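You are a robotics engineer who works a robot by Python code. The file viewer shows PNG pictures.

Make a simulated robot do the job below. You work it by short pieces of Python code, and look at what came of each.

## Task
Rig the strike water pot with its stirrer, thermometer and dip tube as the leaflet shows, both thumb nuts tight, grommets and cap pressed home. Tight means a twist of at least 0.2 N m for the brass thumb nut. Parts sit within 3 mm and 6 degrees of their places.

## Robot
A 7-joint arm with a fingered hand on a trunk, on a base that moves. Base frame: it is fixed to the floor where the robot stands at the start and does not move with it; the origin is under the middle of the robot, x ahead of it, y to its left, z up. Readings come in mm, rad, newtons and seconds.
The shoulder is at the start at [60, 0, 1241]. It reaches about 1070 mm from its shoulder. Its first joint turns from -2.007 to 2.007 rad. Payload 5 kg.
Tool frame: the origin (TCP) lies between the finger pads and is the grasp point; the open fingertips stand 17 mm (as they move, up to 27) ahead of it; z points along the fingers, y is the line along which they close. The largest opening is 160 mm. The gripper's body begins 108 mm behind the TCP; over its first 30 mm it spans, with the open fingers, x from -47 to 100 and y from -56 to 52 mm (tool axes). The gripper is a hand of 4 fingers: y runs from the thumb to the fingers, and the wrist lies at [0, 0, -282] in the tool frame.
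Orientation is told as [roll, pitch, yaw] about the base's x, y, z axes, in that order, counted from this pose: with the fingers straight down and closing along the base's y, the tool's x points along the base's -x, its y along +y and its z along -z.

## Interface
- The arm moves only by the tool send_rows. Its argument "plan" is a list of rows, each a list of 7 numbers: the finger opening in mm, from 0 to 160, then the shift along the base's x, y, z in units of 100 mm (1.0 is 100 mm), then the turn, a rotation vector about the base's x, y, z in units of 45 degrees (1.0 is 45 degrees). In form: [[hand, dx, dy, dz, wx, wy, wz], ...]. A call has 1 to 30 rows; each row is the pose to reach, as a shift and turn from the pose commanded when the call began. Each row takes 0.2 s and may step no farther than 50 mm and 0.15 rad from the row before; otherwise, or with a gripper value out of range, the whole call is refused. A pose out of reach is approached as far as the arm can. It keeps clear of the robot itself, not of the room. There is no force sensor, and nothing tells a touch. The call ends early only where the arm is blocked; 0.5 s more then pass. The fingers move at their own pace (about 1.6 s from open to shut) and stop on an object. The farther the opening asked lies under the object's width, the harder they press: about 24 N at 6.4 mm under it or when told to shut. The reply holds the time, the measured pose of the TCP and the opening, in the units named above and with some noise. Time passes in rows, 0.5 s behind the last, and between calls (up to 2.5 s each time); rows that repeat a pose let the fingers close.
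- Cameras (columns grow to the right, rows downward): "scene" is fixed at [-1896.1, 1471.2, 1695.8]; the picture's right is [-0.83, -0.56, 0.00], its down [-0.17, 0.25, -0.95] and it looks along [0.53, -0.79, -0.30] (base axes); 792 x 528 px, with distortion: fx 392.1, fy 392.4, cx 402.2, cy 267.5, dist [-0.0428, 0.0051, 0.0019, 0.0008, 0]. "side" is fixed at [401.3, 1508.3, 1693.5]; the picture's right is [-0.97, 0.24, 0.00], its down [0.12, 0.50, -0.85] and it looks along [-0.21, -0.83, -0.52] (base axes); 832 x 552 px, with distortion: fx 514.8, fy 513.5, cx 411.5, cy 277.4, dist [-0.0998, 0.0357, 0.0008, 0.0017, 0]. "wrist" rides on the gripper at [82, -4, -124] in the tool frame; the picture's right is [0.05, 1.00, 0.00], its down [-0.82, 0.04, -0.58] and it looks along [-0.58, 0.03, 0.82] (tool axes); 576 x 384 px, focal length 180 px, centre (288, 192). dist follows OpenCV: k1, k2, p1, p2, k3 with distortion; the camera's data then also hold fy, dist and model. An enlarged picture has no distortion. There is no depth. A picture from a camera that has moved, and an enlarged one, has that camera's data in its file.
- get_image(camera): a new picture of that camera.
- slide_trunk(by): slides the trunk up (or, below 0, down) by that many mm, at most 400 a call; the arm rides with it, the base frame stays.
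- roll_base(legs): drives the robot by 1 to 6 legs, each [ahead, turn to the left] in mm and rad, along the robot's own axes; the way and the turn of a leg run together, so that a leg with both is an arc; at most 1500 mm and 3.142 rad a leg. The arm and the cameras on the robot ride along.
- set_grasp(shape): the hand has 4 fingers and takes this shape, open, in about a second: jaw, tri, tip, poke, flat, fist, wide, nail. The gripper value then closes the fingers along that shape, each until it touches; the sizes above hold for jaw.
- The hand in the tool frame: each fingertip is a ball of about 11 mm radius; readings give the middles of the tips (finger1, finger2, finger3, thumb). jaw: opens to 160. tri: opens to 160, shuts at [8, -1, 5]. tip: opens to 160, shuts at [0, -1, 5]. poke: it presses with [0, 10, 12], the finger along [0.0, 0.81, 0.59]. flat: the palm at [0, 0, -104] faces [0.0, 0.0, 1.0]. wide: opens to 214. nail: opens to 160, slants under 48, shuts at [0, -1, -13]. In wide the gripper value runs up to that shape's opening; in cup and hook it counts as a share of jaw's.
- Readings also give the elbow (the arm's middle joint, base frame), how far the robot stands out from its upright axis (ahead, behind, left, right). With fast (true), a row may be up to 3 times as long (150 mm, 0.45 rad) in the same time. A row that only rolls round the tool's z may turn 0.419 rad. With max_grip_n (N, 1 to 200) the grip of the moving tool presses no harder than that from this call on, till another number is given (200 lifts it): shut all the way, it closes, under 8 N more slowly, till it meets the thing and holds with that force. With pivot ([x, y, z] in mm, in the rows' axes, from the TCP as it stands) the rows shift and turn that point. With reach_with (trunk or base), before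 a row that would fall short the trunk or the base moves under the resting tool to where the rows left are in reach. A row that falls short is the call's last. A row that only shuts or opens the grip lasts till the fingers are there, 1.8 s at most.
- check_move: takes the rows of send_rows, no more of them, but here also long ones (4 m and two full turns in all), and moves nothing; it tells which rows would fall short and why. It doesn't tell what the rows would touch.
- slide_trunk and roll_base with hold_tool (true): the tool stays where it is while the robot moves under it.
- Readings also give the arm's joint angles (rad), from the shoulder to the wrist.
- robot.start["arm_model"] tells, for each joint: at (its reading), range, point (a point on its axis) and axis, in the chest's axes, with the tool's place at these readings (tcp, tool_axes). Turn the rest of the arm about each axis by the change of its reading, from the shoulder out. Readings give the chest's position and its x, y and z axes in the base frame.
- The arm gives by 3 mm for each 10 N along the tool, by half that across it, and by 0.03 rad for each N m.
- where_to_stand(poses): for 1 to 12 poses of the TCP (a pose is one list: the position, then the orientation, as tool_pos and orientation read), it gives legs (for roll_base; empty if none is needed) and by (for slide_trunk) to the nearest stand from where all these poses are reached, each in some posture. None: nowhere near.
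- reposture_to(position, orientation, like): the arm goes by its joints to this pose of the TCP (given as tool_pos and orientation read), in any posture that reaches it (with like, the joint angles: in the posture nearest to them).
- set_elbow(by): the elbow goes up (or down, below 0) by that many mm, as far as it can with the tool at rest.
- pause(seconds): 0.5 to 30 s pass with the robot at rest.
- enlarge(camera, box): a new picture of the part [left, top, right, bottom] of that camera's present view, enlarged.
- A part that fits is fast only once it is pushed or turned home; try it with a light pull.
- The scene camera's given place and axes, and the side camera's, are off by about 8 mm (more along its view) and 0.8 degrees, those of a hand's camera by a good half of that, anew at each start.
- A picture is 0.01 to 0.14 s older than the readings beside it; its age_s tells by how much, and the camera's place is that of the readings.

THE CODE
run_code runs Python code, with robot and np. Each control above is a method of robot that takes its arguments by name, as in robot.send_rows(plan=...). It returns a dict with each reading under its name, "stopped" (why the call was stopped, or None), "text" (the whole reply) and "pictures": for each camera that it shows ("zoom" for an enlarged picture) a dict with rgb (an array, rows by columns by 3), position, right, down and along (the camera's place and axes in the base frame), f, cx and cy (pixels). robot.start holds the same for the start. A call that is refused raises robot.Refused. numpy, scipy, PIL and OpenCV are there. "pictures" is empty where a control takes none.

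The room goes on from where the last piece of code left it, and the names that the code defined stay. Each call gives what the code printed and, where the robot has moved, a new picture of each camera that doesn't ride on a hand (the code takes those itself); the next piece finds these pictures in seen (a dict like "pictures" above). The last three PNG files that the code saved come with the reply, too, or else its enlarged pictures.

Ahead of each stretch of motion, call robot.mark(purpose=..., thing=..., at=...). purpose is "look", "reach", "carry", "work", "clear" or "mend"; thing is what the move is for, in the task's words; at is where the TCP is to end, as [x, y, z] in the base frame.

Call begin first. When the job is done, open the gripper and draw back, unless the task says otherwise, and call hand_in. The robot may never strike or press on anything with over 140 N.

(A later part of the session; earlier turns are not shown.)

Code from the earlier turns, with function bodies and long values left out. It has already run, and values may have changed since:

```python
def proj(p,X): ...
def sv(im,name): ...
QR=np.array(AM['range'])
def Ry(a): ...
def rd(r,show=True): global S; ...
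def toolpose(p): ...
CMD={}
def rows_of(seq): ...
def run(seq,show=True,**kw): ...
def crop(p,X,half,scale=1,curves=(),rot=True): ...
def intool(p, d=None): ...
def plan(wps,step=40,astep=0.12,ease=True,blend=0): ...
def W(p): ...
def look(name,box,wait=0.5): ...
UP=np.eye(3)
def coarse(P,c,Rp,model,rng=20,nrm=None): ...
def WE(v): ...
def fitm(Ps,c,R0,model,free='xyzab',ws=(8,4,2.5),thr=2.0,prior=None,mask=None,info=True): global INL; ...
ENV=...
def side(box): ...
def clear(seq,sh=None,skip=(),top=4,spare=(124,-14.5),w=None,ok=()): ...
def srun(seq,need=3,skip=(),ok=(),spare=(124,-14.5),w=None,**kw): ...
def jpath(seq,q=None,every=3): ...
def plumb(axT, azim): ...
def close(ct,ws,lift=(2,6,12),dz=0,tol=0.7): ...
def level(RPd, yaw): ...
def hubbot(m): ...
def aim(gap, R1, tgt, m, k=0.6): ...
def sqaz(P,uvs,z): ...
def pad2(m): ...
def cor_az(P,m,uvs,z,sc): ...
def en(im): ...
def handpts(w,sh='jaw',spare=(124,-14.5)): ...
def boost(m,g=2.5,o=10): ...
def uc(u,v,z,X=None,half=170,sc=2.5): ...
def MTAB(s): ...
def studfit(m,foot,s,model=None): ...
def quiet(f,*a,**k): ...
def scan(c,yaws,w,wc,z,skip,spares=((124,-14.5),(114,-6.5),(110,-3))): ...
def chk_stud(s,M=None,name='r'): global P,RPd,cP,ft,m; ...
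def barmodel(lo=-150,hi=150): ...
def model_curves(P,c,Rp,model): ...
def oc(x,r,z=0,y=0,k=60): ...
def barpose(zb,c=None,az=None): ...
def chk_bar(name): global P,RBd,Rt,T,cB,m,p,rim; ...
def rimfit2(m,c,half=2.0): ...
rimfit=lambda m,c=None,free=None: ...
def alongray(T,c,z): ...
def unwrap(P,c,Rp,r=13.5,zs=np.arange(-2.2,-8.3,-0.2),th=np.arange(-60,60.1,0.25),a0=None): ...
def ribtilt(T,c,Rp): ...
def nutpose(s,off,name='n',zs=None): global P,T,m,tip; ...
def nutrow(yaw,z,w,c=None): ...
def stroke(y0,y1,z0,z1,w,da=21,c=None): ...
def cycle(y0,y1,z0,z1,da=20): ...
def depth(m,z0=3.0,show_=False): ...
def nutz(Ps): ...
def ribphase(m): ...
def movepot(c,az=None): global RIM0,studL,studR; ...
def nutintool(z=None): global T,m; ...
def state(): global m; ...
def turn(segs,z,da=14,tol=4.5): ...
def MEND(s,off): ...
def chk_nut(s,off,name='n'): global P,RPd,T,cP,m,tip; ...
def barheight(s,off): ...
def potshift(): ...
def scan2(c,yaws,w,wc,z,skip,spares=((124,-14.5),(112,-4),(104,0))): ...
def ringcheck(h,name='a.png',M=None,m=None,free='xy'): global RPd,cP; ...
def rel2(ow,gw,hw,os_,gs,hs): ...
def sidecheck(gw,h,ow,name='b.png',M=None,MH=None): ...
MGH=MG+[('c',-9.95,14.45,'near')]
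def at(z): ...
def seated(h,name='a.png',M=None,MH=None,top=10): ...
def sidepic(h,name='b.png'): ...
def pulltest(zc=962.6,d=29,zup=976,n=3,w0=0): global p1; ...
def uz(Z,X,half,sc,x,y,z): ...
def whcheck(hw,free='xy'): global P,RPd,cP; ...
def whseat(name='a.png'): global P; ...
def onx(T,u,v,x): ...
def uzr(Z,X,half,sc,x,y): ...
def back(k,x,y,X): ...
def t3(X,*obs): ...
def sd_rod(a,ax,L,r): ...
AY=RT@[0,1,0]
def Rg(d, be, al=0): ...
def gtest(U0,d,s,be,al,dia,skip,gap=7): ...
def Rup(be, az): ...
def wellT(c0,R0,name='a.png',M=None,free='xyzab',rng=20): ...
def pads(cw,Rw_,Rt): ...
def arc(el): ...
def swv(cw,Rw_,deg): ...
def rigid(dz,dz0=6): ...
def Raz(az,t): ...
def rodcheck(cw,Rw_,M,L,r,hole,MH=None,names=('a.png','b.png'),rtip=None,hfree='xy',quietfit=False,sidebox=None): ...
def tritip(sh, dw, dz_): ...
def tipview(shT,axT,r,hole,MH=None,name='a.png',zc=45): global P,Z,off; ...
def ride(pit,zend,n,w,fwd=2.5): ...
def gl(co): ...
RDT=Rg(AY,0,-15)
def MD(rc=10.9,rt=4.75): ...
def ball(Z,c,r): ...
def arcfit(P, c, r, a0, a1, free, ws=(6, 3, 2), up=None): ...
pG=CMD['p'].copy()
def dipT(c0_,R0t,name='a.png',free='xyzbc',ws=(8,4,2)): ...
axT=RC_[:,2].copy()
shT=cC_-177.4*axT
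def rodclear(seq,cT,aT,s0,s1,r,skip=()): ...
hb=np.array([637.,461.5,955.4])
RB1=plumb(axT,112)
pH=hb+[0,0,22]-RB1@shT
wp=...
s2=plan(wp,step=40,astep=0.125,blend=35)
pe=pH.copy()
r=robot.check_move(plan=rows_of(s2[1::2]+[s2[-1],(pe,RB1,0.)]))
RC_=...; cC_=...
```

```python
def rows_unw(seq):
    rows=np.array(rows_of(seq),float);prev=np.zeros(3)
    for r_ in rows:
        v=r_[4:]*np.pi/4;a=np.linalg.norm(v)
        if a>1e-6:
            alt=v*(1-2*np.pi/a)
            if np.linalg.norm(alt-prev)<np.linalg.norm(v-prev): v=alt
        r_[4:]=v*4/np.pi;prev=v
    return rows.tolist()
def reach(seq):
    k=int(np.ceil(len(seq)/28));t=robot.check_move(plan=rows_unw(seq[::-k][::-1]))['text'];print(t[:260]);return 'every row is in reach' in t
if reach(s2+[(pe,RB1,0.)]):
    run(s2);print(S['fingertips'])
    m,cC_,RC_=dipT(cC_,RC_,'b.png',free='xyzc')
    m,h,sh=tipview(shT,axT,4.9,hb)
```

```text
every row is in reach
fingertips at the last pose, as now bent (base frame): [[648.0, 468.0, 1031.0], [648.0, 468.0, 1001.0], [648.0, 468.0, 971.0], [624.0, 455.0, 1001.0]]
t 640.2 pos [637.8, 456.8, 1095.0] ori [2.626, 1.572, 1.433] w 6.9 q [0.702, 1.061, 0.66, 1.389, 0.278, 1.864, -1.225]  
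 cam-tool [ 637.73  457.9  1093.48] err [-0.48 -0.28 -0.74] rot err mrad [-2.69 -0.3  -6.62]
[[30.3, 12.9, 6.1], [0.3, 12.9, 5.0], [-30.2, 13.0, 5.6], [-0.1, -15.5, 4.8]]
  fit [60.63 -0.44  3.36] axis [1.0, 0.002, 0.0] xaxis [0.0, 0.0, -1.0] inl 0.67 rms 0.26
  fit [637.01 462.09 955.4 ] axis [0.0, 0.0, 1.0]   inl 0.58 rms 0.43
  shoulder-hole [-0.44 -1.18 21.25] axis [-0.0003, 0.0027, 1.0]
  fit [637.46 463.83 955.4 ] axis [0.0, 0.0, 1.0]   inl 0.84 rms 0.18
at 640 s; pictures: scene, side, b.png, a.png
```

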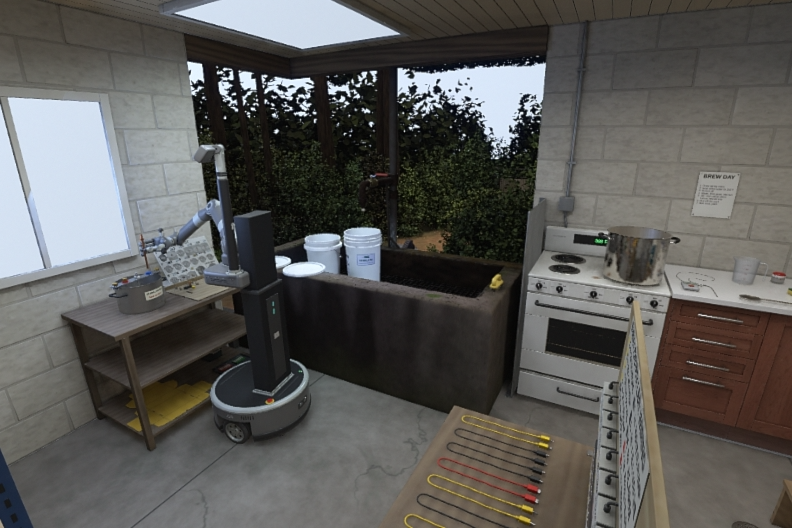

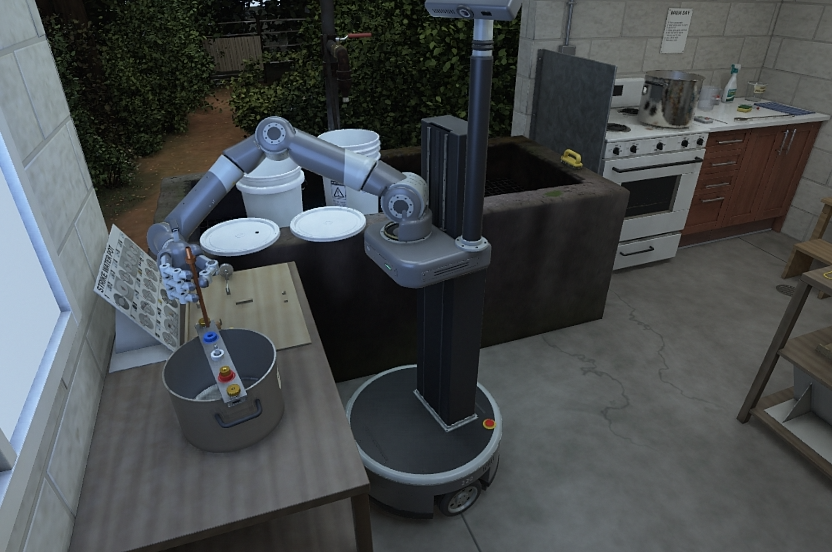

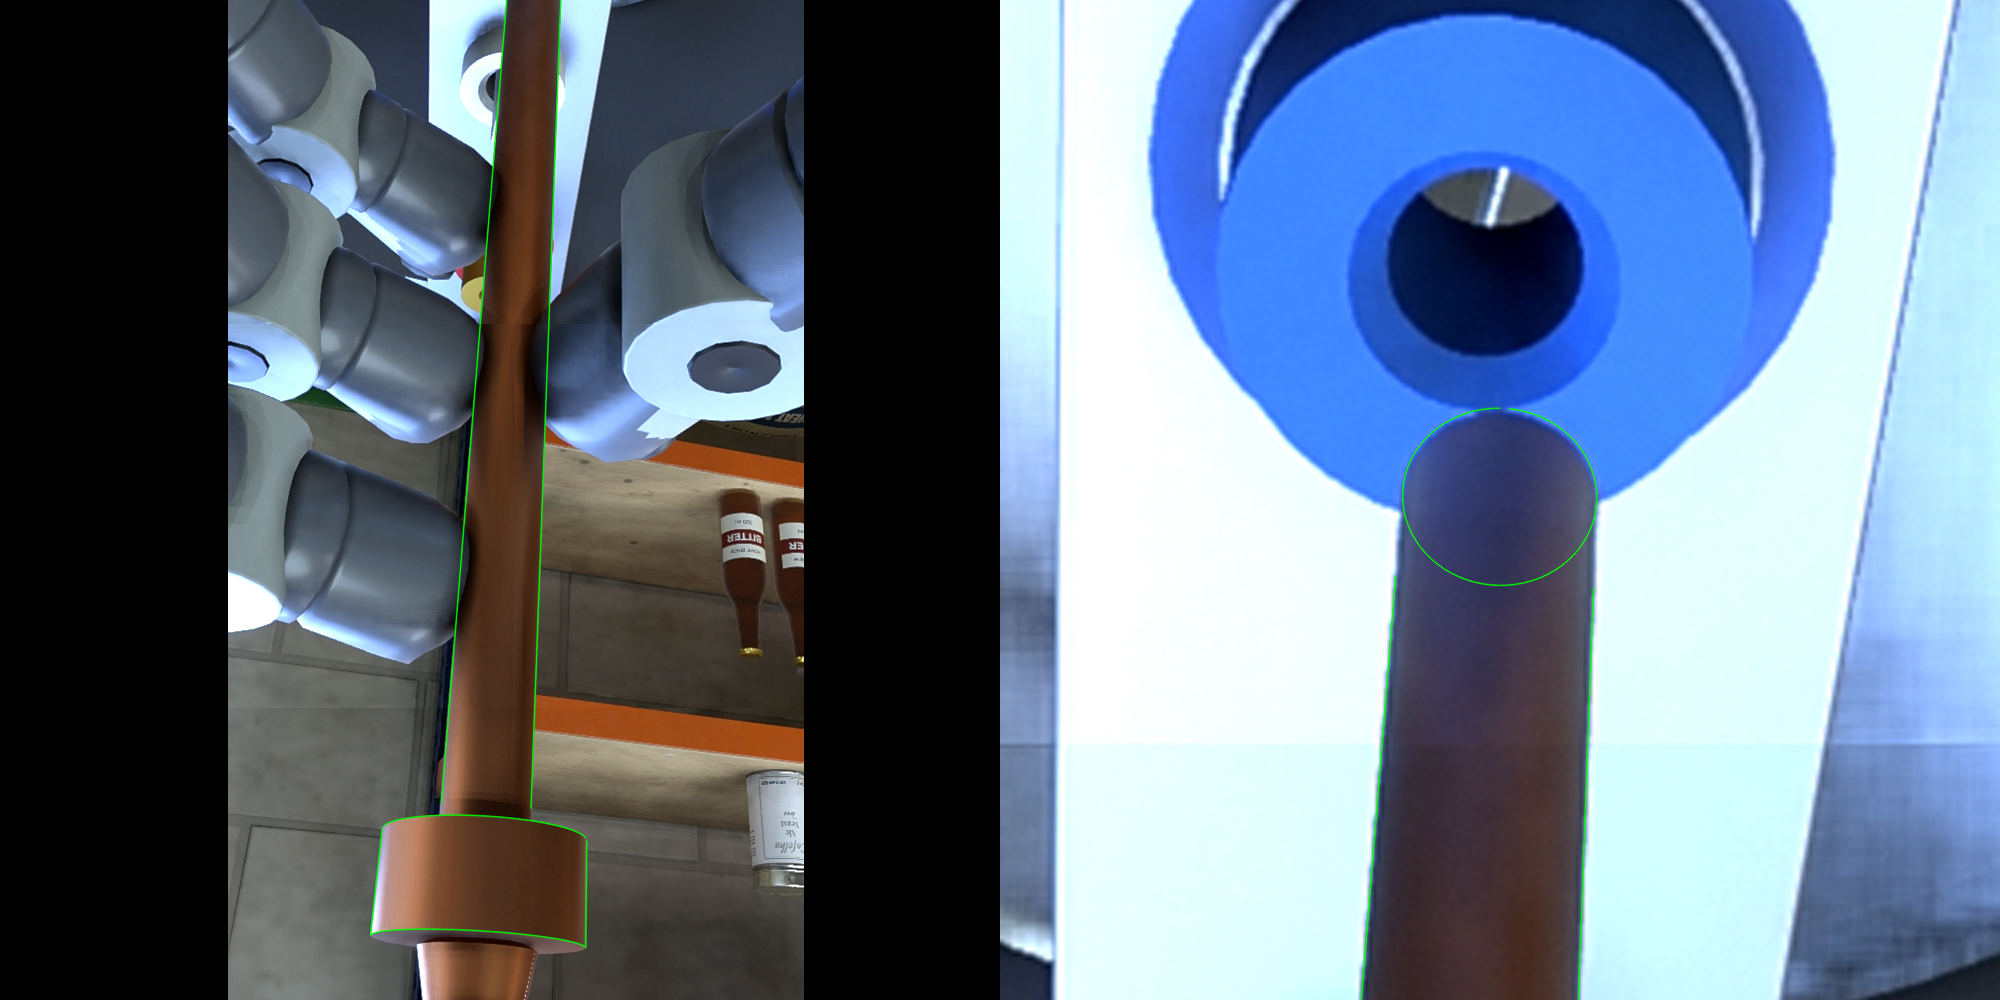

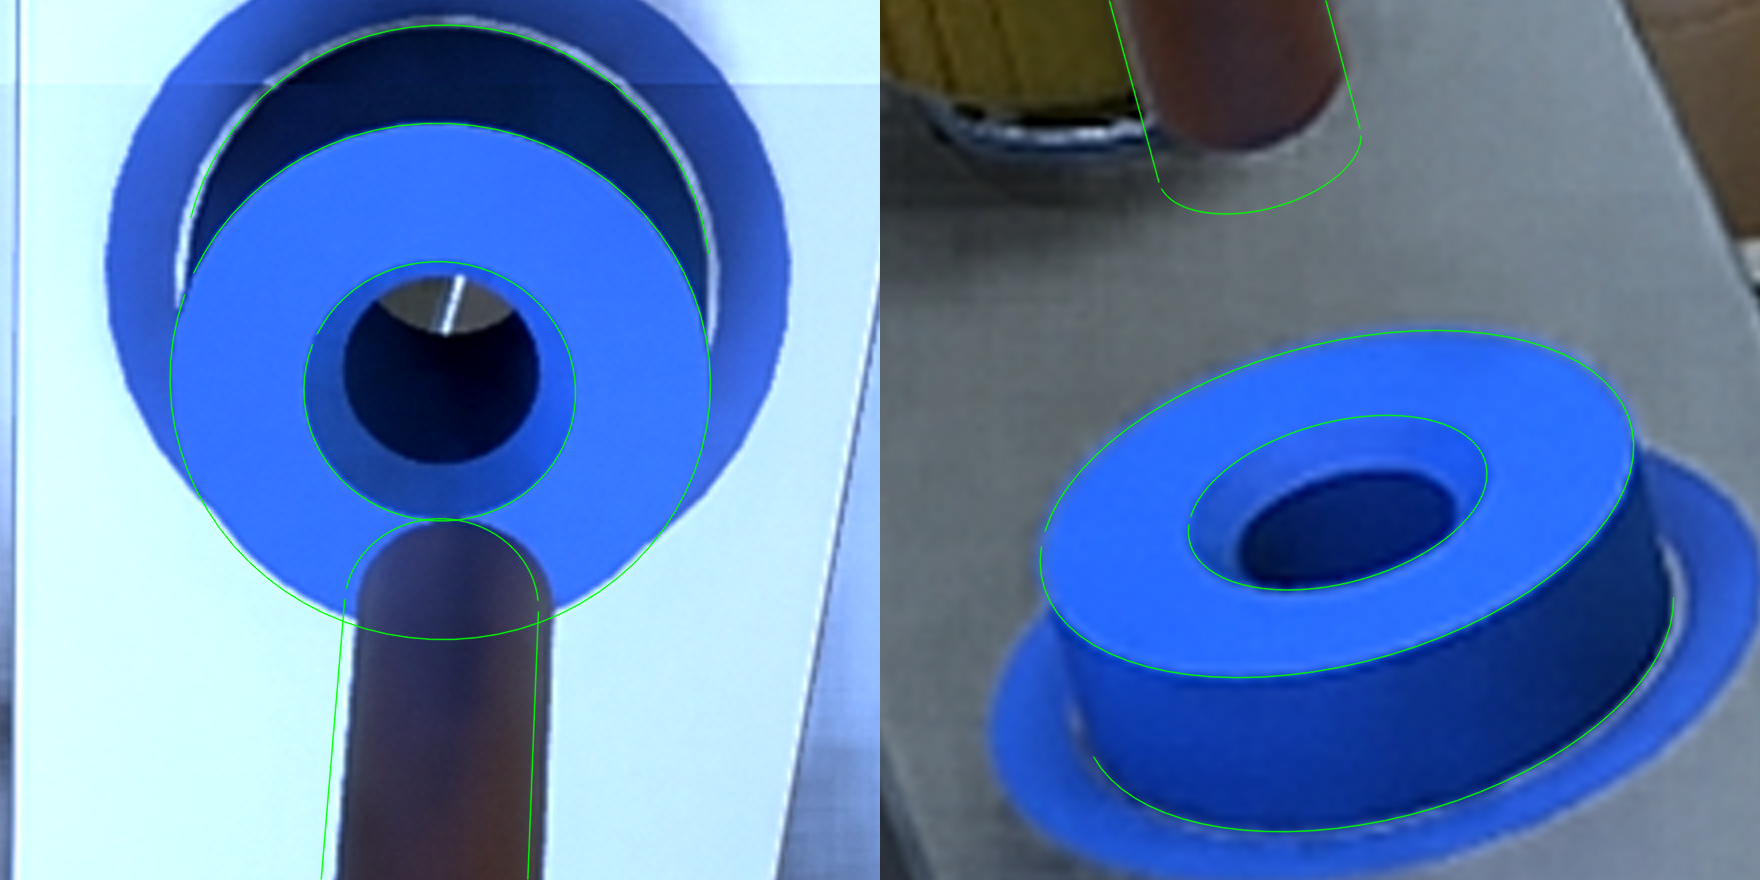

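```python
X=tritip(sh,(13/4,2/4),(-12/8,-60/8));p,Rt=toolpose(m);shT=Rt.T@(X-p);print(shT)
a2=(cC_-shT);print(np.linalg.norm(a2),a2/np.linalg.norm(a2))
d=h+[0,0,4]-X;print(d)
run(plan([(CMD['p']+d,None,None)],step=6))
m,h,sh=tipview(shT,axT,4.9,hb)
```

```text
point [636.63 459.22 979.3 ] miss [0.14 0.14] moved [ 0.05 -1.69  2.64]
[-114.18   -0.67    1.93]
174.81457682554841 [1.   0.   0.01]
[  0.39   2.87 -19.9 ]
t 641.5 pos [638.3, 459.7, 1074.9] ori [2.468, 1.571, 1.284] w 6.9 q [0.688, 1.1, 0.654, 1.37, 0.26, 1.859, -1.237]  
 cam-tool [ 638.26  460.52 1073.7 ] err [-0.34 -0.53 -0.63] rot err mrad [-1.49  1.45  2.2 ]
  fit [637.14 462.08 955.4 ] axis [0.0, 0.0, 1.0]   inl 0.54 rms 0.48
  shoulder-hole [-0.2  -0.12  4.11] axis [0.0014, 0.0015, 1.0]
  fit [637.5 463.8 955.4] axis [0.0, 0.0, 1.0]   inl 0.81 rms 0.14
at 642 s; pictures: scene, side, a.png
```

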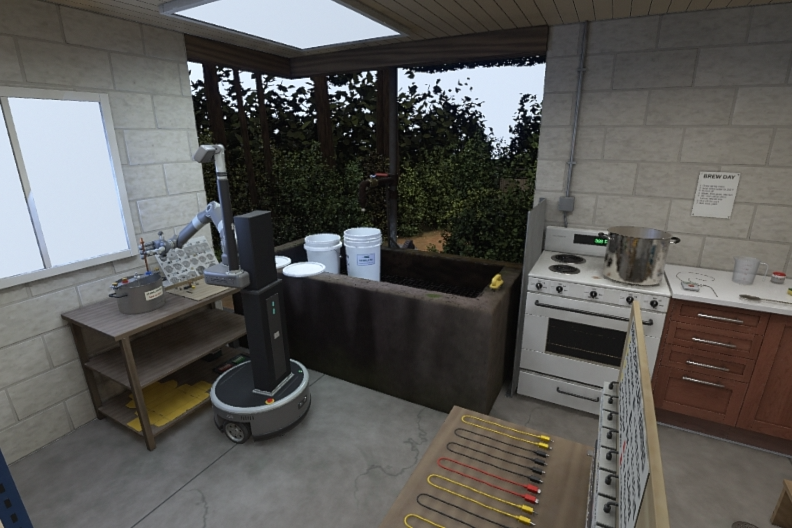

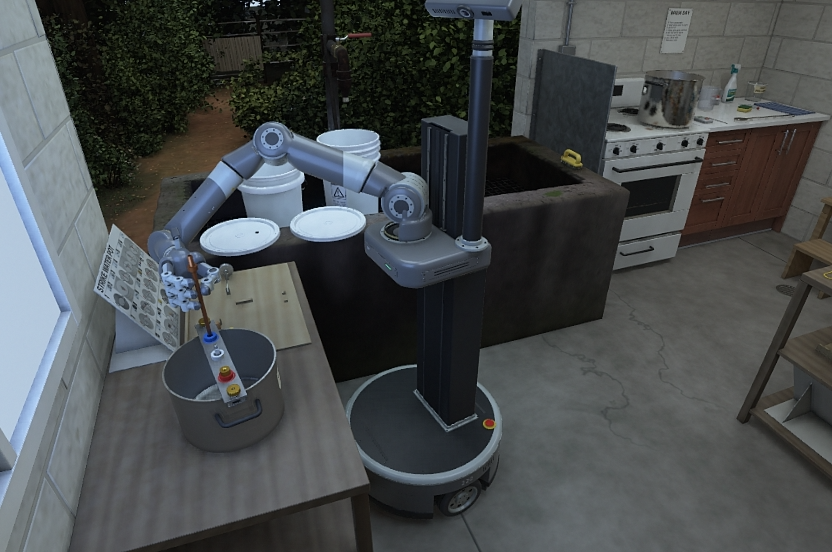

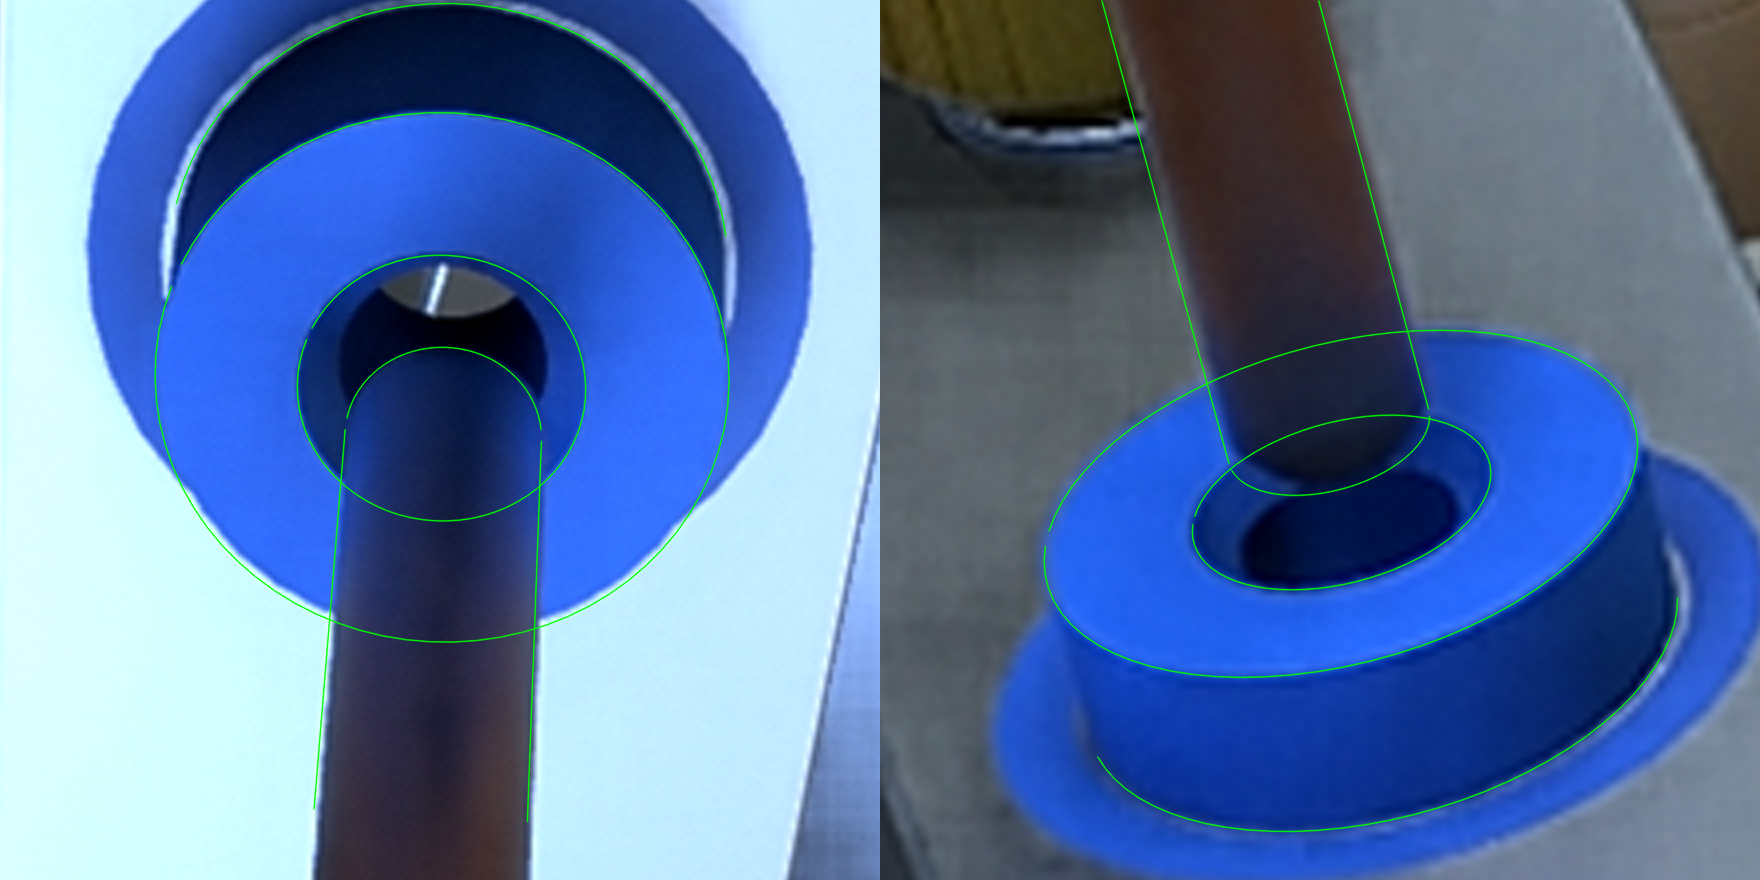

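```python
fwB=CMD['R'][:,2].copy();fwB[2]=0;pS=CMD['p']+fwB*0.7+[0.2,0,0]
run([(pS-(np.array([0,0,1])+0.009*fwB)*d,CMD['R'],0.) for d in (1.5,3,5,7,9.5,12.5,16,21,26)])
print(S['fingertips'])
m,cC2,RC2=dipT(cC_,RC_,'b.png',free='xyzc')
m,h,sh=tipview(shT,axT,4.9,hb)
```

```text
t 643.8 pos [637.4, 460.9, 1049.0] ori [1.137, 1.57, -0.049] w 7.2 q [0.681, 1.145, 0.646, 1.36, 0.25, 1.843, -1.26]  
 cam-tool [ 636.82  461.82 1047.06] err [-1.81  0.34 -1.27] rot err mrad [-1.32  0.08  0.12]
[[30.3, 12.9, 6.1], [0.3, 12.9, 5.0], [-30.2, 13.0, 5.6], [-0.1, -15.5, 4.8]]
  fit [60.73 -0.55  3.66] axis [1.0, -0.001, 0.0] xaxis [0.0, 0.0, -1.0] inl 0.68 rms 0.36
  fit [636.63 461.81 955.4 ] axis [0.0, 0.0, 1.0]   inl 0.36 rms 0.48
  shoulder-hole [ -0.98   1.49 -22.53] axis [0.0001, 0.0013, 1.0]
  fit [637.55 463.98 955.4 ] axis [0.0, 0.0, 1.0]   inl 0.78 rms 0.12
at 644 s; pictures: scene, side, b.png, a.png
```

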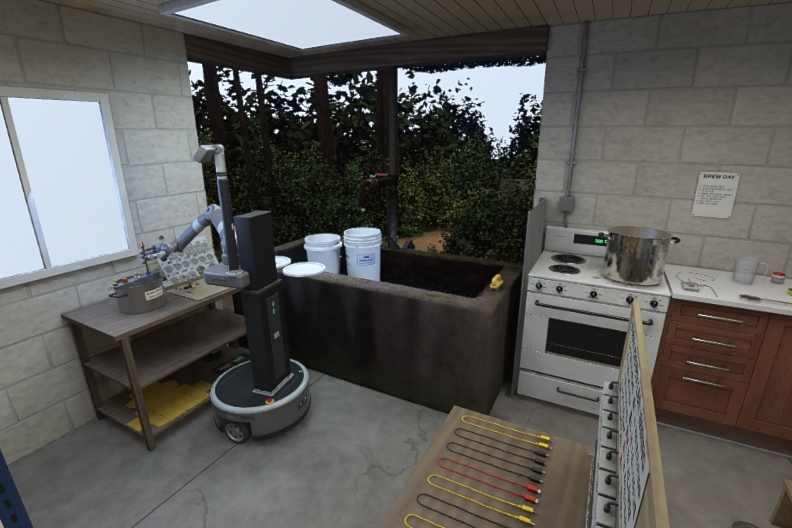

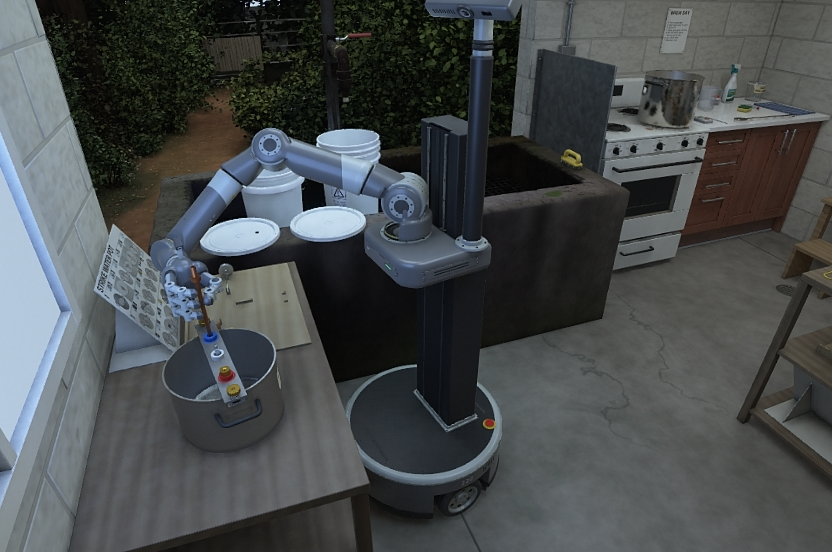

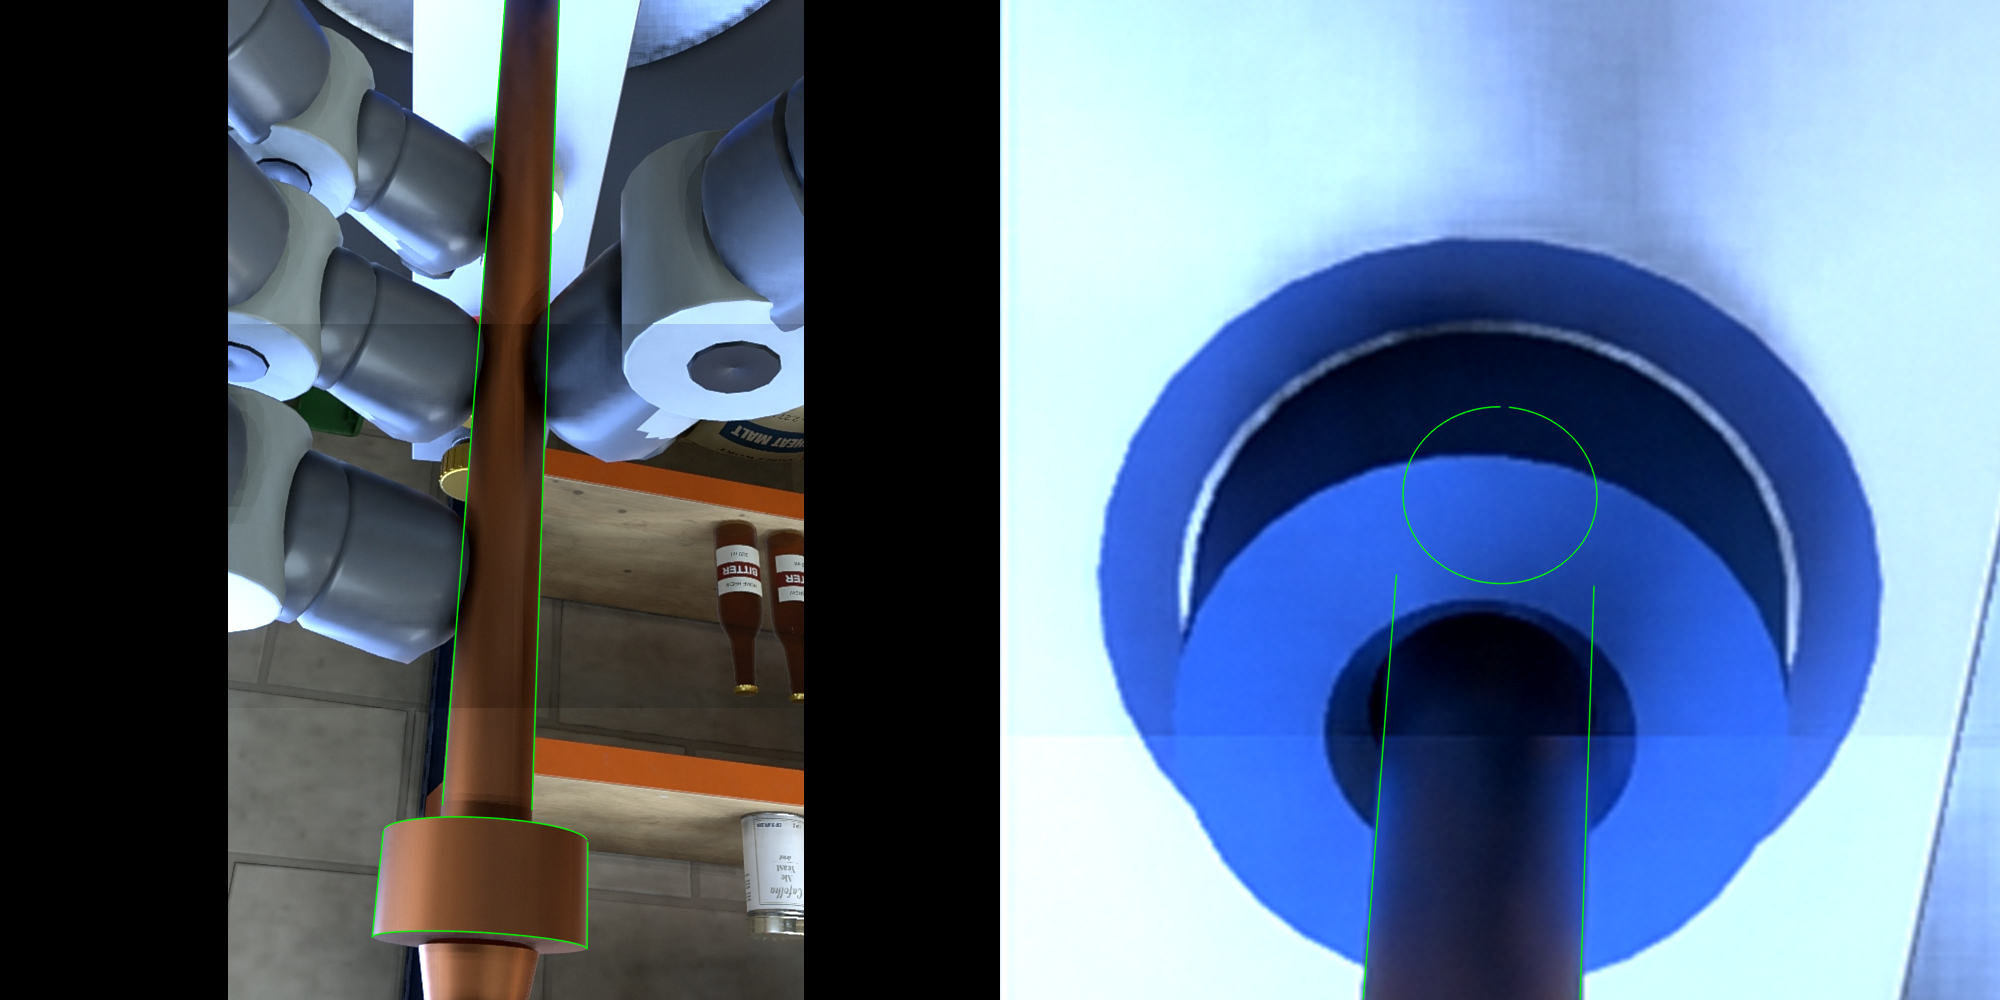

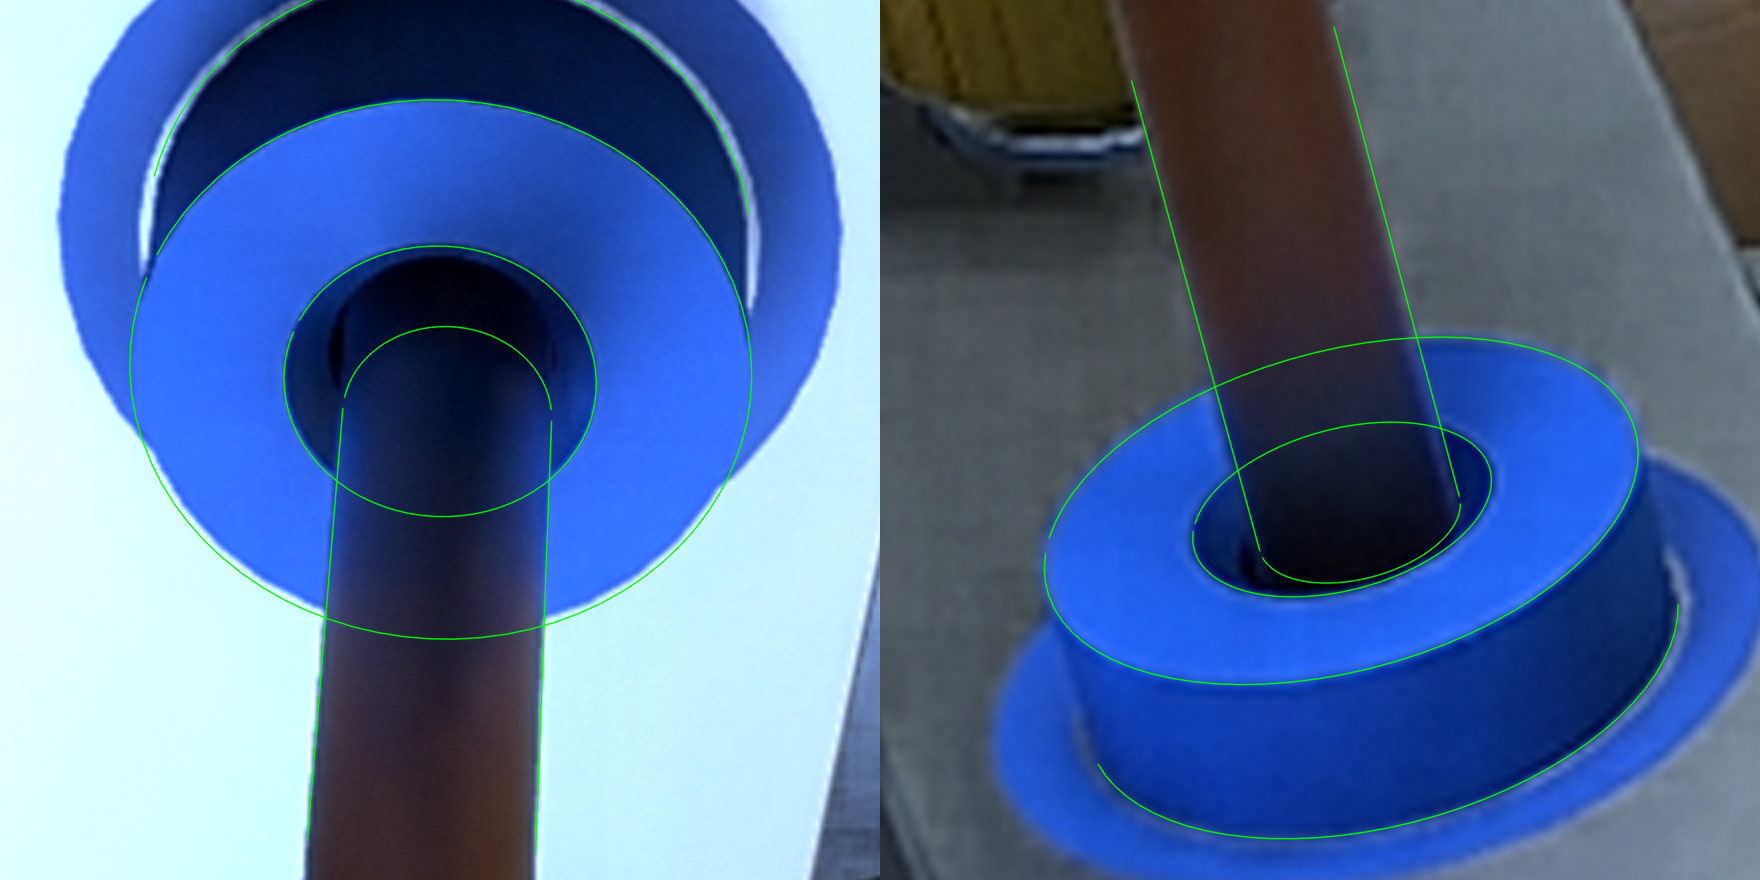

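```python
pS=CMD['p']+[0.7,-0.9,0];pe=pS-(np.array([0,0,1])+0.009*fwB)*(pS[2]-1002.5)
srun(plan([(pS-[0,0,4],None,None),(pe,None,None)],step=10),need=3,w=7.)
m,h,sh=tipview(shT,axT,4.9,hb)
R0_=CMD['R'].copy();p0=CMD['p'].copy();pv=np.array([0,-0.5,4.]);c0=p0+R0_@pv;fw=fwB
def ride2(pit,zend,n,w):
    out=[]
    for t in np.arange(1,n+1)/n:
        s2=t*t*(3-2*t);ph=pit*s2;R=R0_@Ry(ph)
        s=(1-np.cos(np.radians(ph)))/(1-np.cos(np.radians(pit)))*0.6+0.4*s2**2
        c=c0+[0,0,(zend-c0[2])*s];out.append((c-R@pv,R,w))
    return out
for pit,ze in((-45,984),(-55,979),(-65,975),(-70,972)):
    sq_=ride2(pit,ze,12,12.5);print(pit,ze,end='');clear(sq_,top=5)
jp=jpath(sq_)
```

```text
clear: f3-gblueS 6.1@6, f3-bar 16.5@6, f3-nutSR 29.2@6, f3-pot 29.7@6
t 645.6 pos [638.4, 460.2, 1001.7] ori [2.451, 1.569, 1.268] w 7.1 q [0.668, 1.23, 0.63, 1.319, 0.22, 1.833, -1.295]  
 cam-tool [ 636.83  459.37 1002.86] err [-2.65 -0.84  0.36] rot err mrad [1.07 0.56 1.35]
  fit [636.26 461.86 955.4 ] axis [0.0, 0.0, 1.0]   inl 0.46 rms 0.45
  shoulder-hole [ -0.64  -0.76 -66.72] axis [0.0006, -0.0011, 1.0]
  fit [637.54 463.97 955.4 ] axis [0.0, 0.0, 1.0]   inl 0.72 rms 0.19
-45 984  clear: f3-gblueS 3.7@8, f3-bar 5.4@11, f2-gblueS 16.5@11, th-gblueS 16.5@11, f3-nutSR 21.4@11
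-55 979  clear: f3-bar 4.2@11, f3-gblueS 4.9@6, f2-gblueS 11.3@11, th-gblueS 11.6@11, f3-nutSR 18.3@11
-65 975  clear: f3-bar 4.5@11, f3-gblueS 5.7@4, f2-gblueS 7.3@11, th-gblueS 7.6@11, f3-nutSR 15.9@11
-70 972  clear: f3-bar 3.9@11, f2-gblueS 4.3@11, th-gblueS 4.6@11, f3-gblueS 5.9@4, f2-bar 14.2@11
[[ 0.64  1.1   0.57  1.37  0.23  1.72 -1.22]
 [ 0.51  0.85  0.45  1.46  0.19  1.48 -1.01]
 [ 0.29  0.68  0.3   1.53  0.05  1.26 -0.71]
 [ 0.15  0.63  0.22  1.55 -0.07  1.18 -0.55]]
at 646 s; pictures: scene, side, a.png
```

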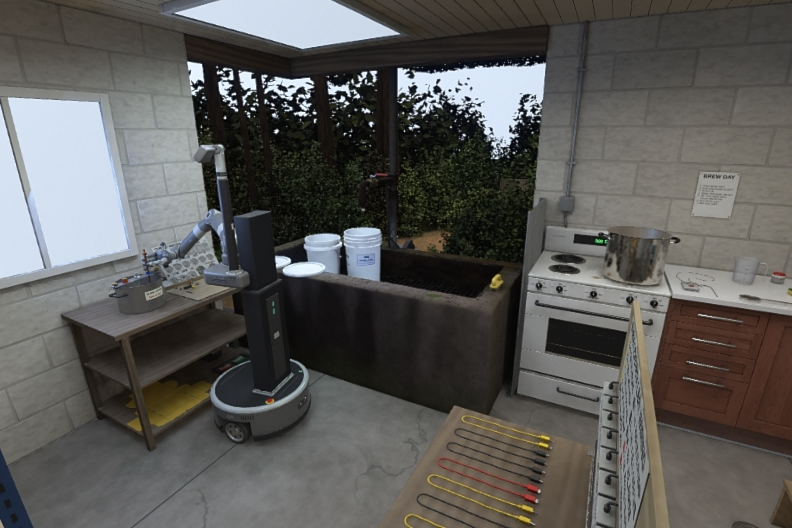

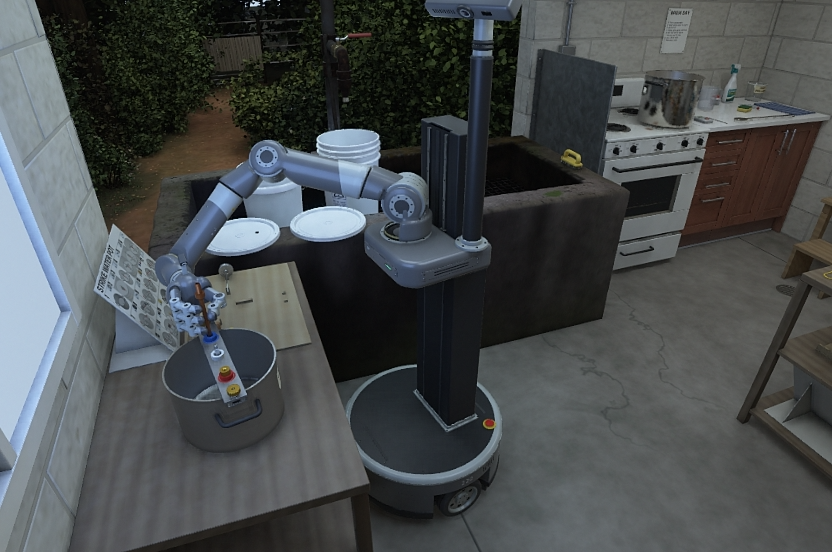

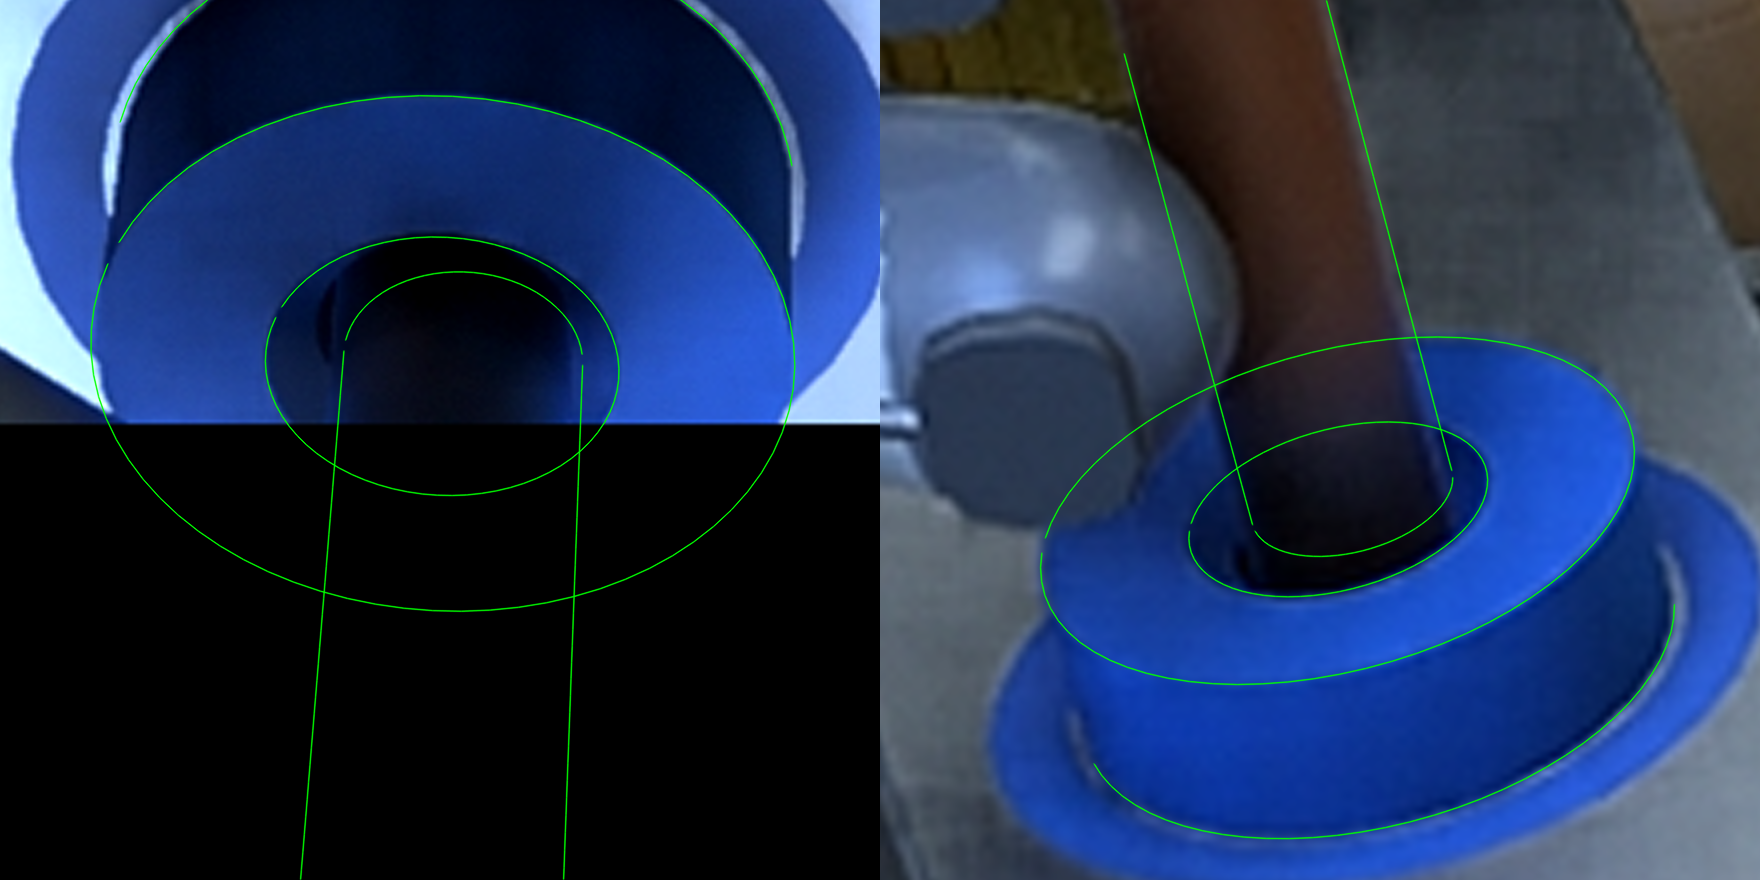

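```python
c0=c0+[0.4,0,0]
sq_=ride2(-62,977.5,15,13.5)
robot.mark(purpose='carry',thing='dip tube',at=sq_[-1][0].round(1).tolist())
srun([(CMD['p'],CMD['R'],10.),(CMD['p'],CMD['R'],13.5)]+sq_,need=3)
print(S['fingertips'])
m=look('h',[240,96,336,288],0);P=W(m);sv(crop(boost(P,1.4),hb+[0,0,25],300,1.5),'a.png')
u,v=proj(side([0,0,832,552]),hb+[0,0,30]);Z2=side([u-60,v-40,u+60,v+40]);sv(Z2['rgb'],'b.png')
```

```text
clear: f3-bar 5.7@16, f3-gblueS 6.2@7, f2-gblueS 9.9@16, th-gblueS 10.1@16
t 649.6 pos [639.9, 459.7, 981.4] ori [0.004, 0.49, -1.187] w 11.5 q [0.262, 0.667, 0.29, 1.543, 0.019, 1.23, -0.667]  
 cam-tool [638.34 460.19 979.73] err [-0.74 -1.98 -1.3 ] rot err mrad [ 1.55 -1.67 -2.75]
[[29.2, 15.2, 5.7], [0.2, 14.6, 5.8], [-29.0, 16.0, 6.0], [-0.1, -17.0, 3.9]]
at 650 s; pictures: scene, side, a.png, b.png
```

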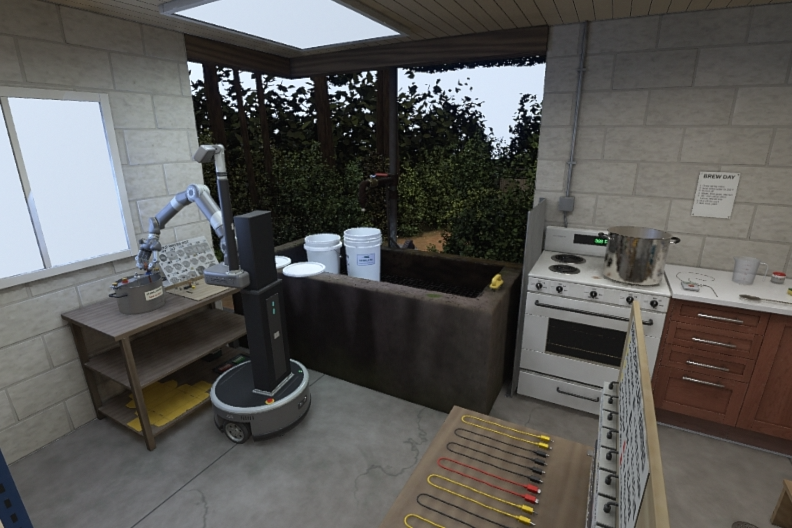

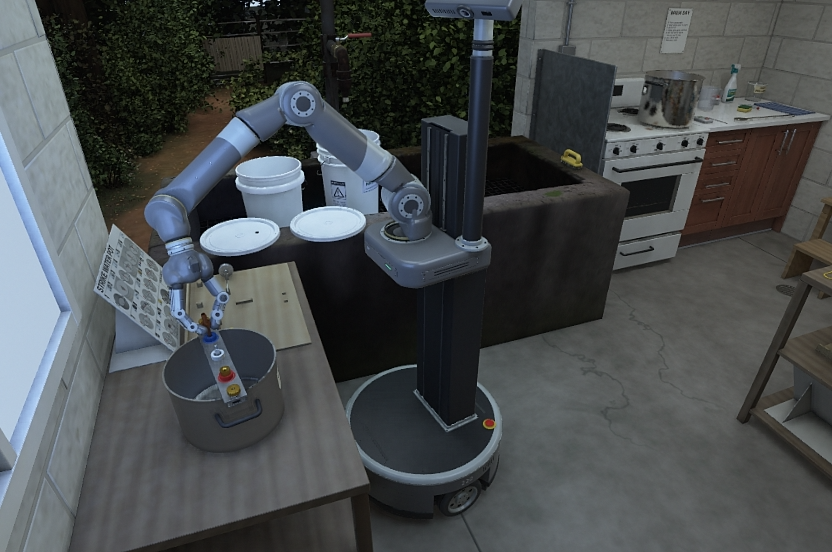

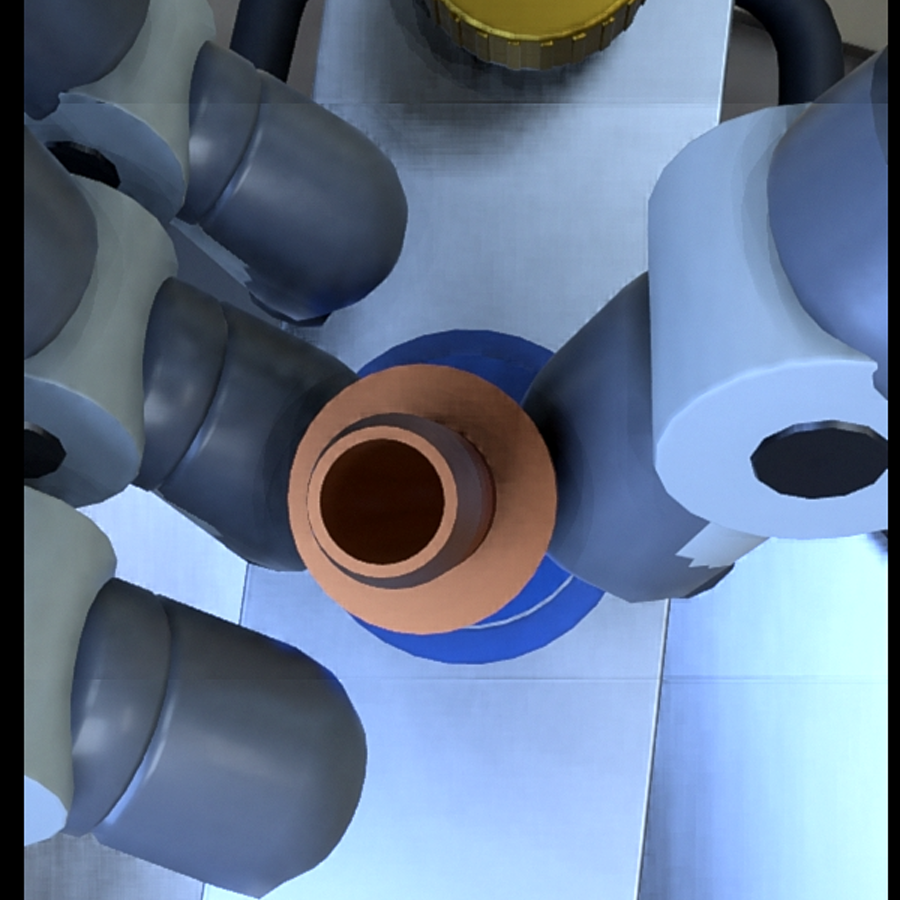

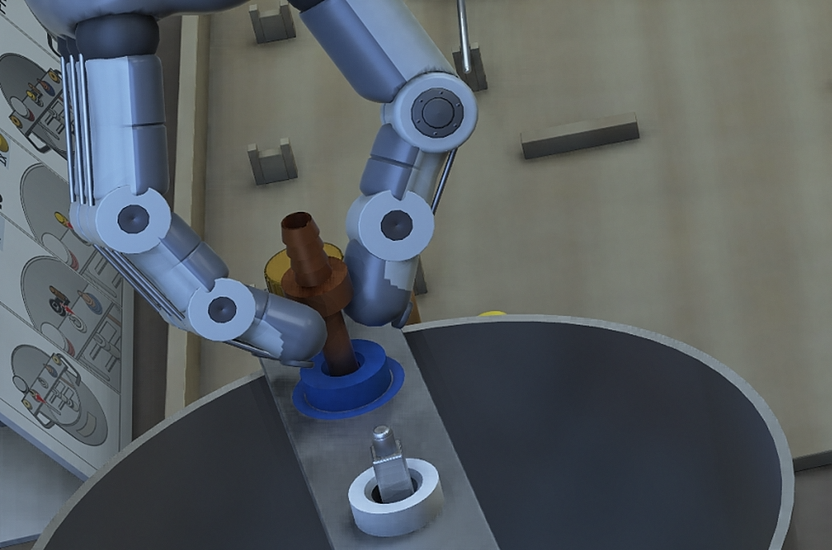

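```python
robot.mark(purpose='clear',thing='dip tube',at=CMD['p'].round(1).tolist())
srun([(CMD['p'],CMD['R'],w) for w in (18,23,28,40)],need=3)
m=look('h',[240,96,336,288],0);P=W(m)
MCU=[('c',10,11,'all')]
h,_=fitm(P,coarse(P,hb,UP,[('c',0,14.45,'all')],20),UP,[('c',0,14.45,'all')],free='xy',ws=(3,2))
sv(crop(boost(P,1.4),hb+[0,0,5],240,2,model_curves(P,h,UP,[('c',0,14.45,'all'),('c',10,11,'all')])),'a.png')
Z=side([u-69,v-36,u+70,v+56]);hs,_=fitm(Z,coarse(Z,h,UP,MGH[:1],10),UP,MGH,free='xy',ws=(3,2))
sv(crop(boost(Z,1.4),hs+[0,0,12],90,5,model_curves(Z,hs,UP,[('c',0,14.45,'all'),('c',-10,14.45,'near'),('c',10,11,'all'),('c',0,11,'near')]),rot=False),'b.png')
```

```text
clear: f3-bar 5.7@0, f3-gblueS 10.3@0, th-gblueS 10.4@0, f2-gblueS 10.6@0
t 651.6 pos [639.7, 459.9, 981.6] ori [0.004, 0.49, -1.187] w 39.3 q [0.262, 0.665, 0.29, 1.543, 0.019, 1.23, -0.667]  
 cam-tool [638.33 460.24 979.93] err [-0.75 -1.93 -1.1 ] rot err mrad [ 1.85 -1.59 -2.44]
  fit [635.08 460.02 955.4 ] axis [0.0, 0.0, 1.0]   inl 0.17 rms 0.43
  fit [637.48 463.95 955.4 ] axis [0.0, 0.0, 1.0]   inl 0.47 rms 0.26
at 652 s; pictures: scene, side, a.png, b.png
```

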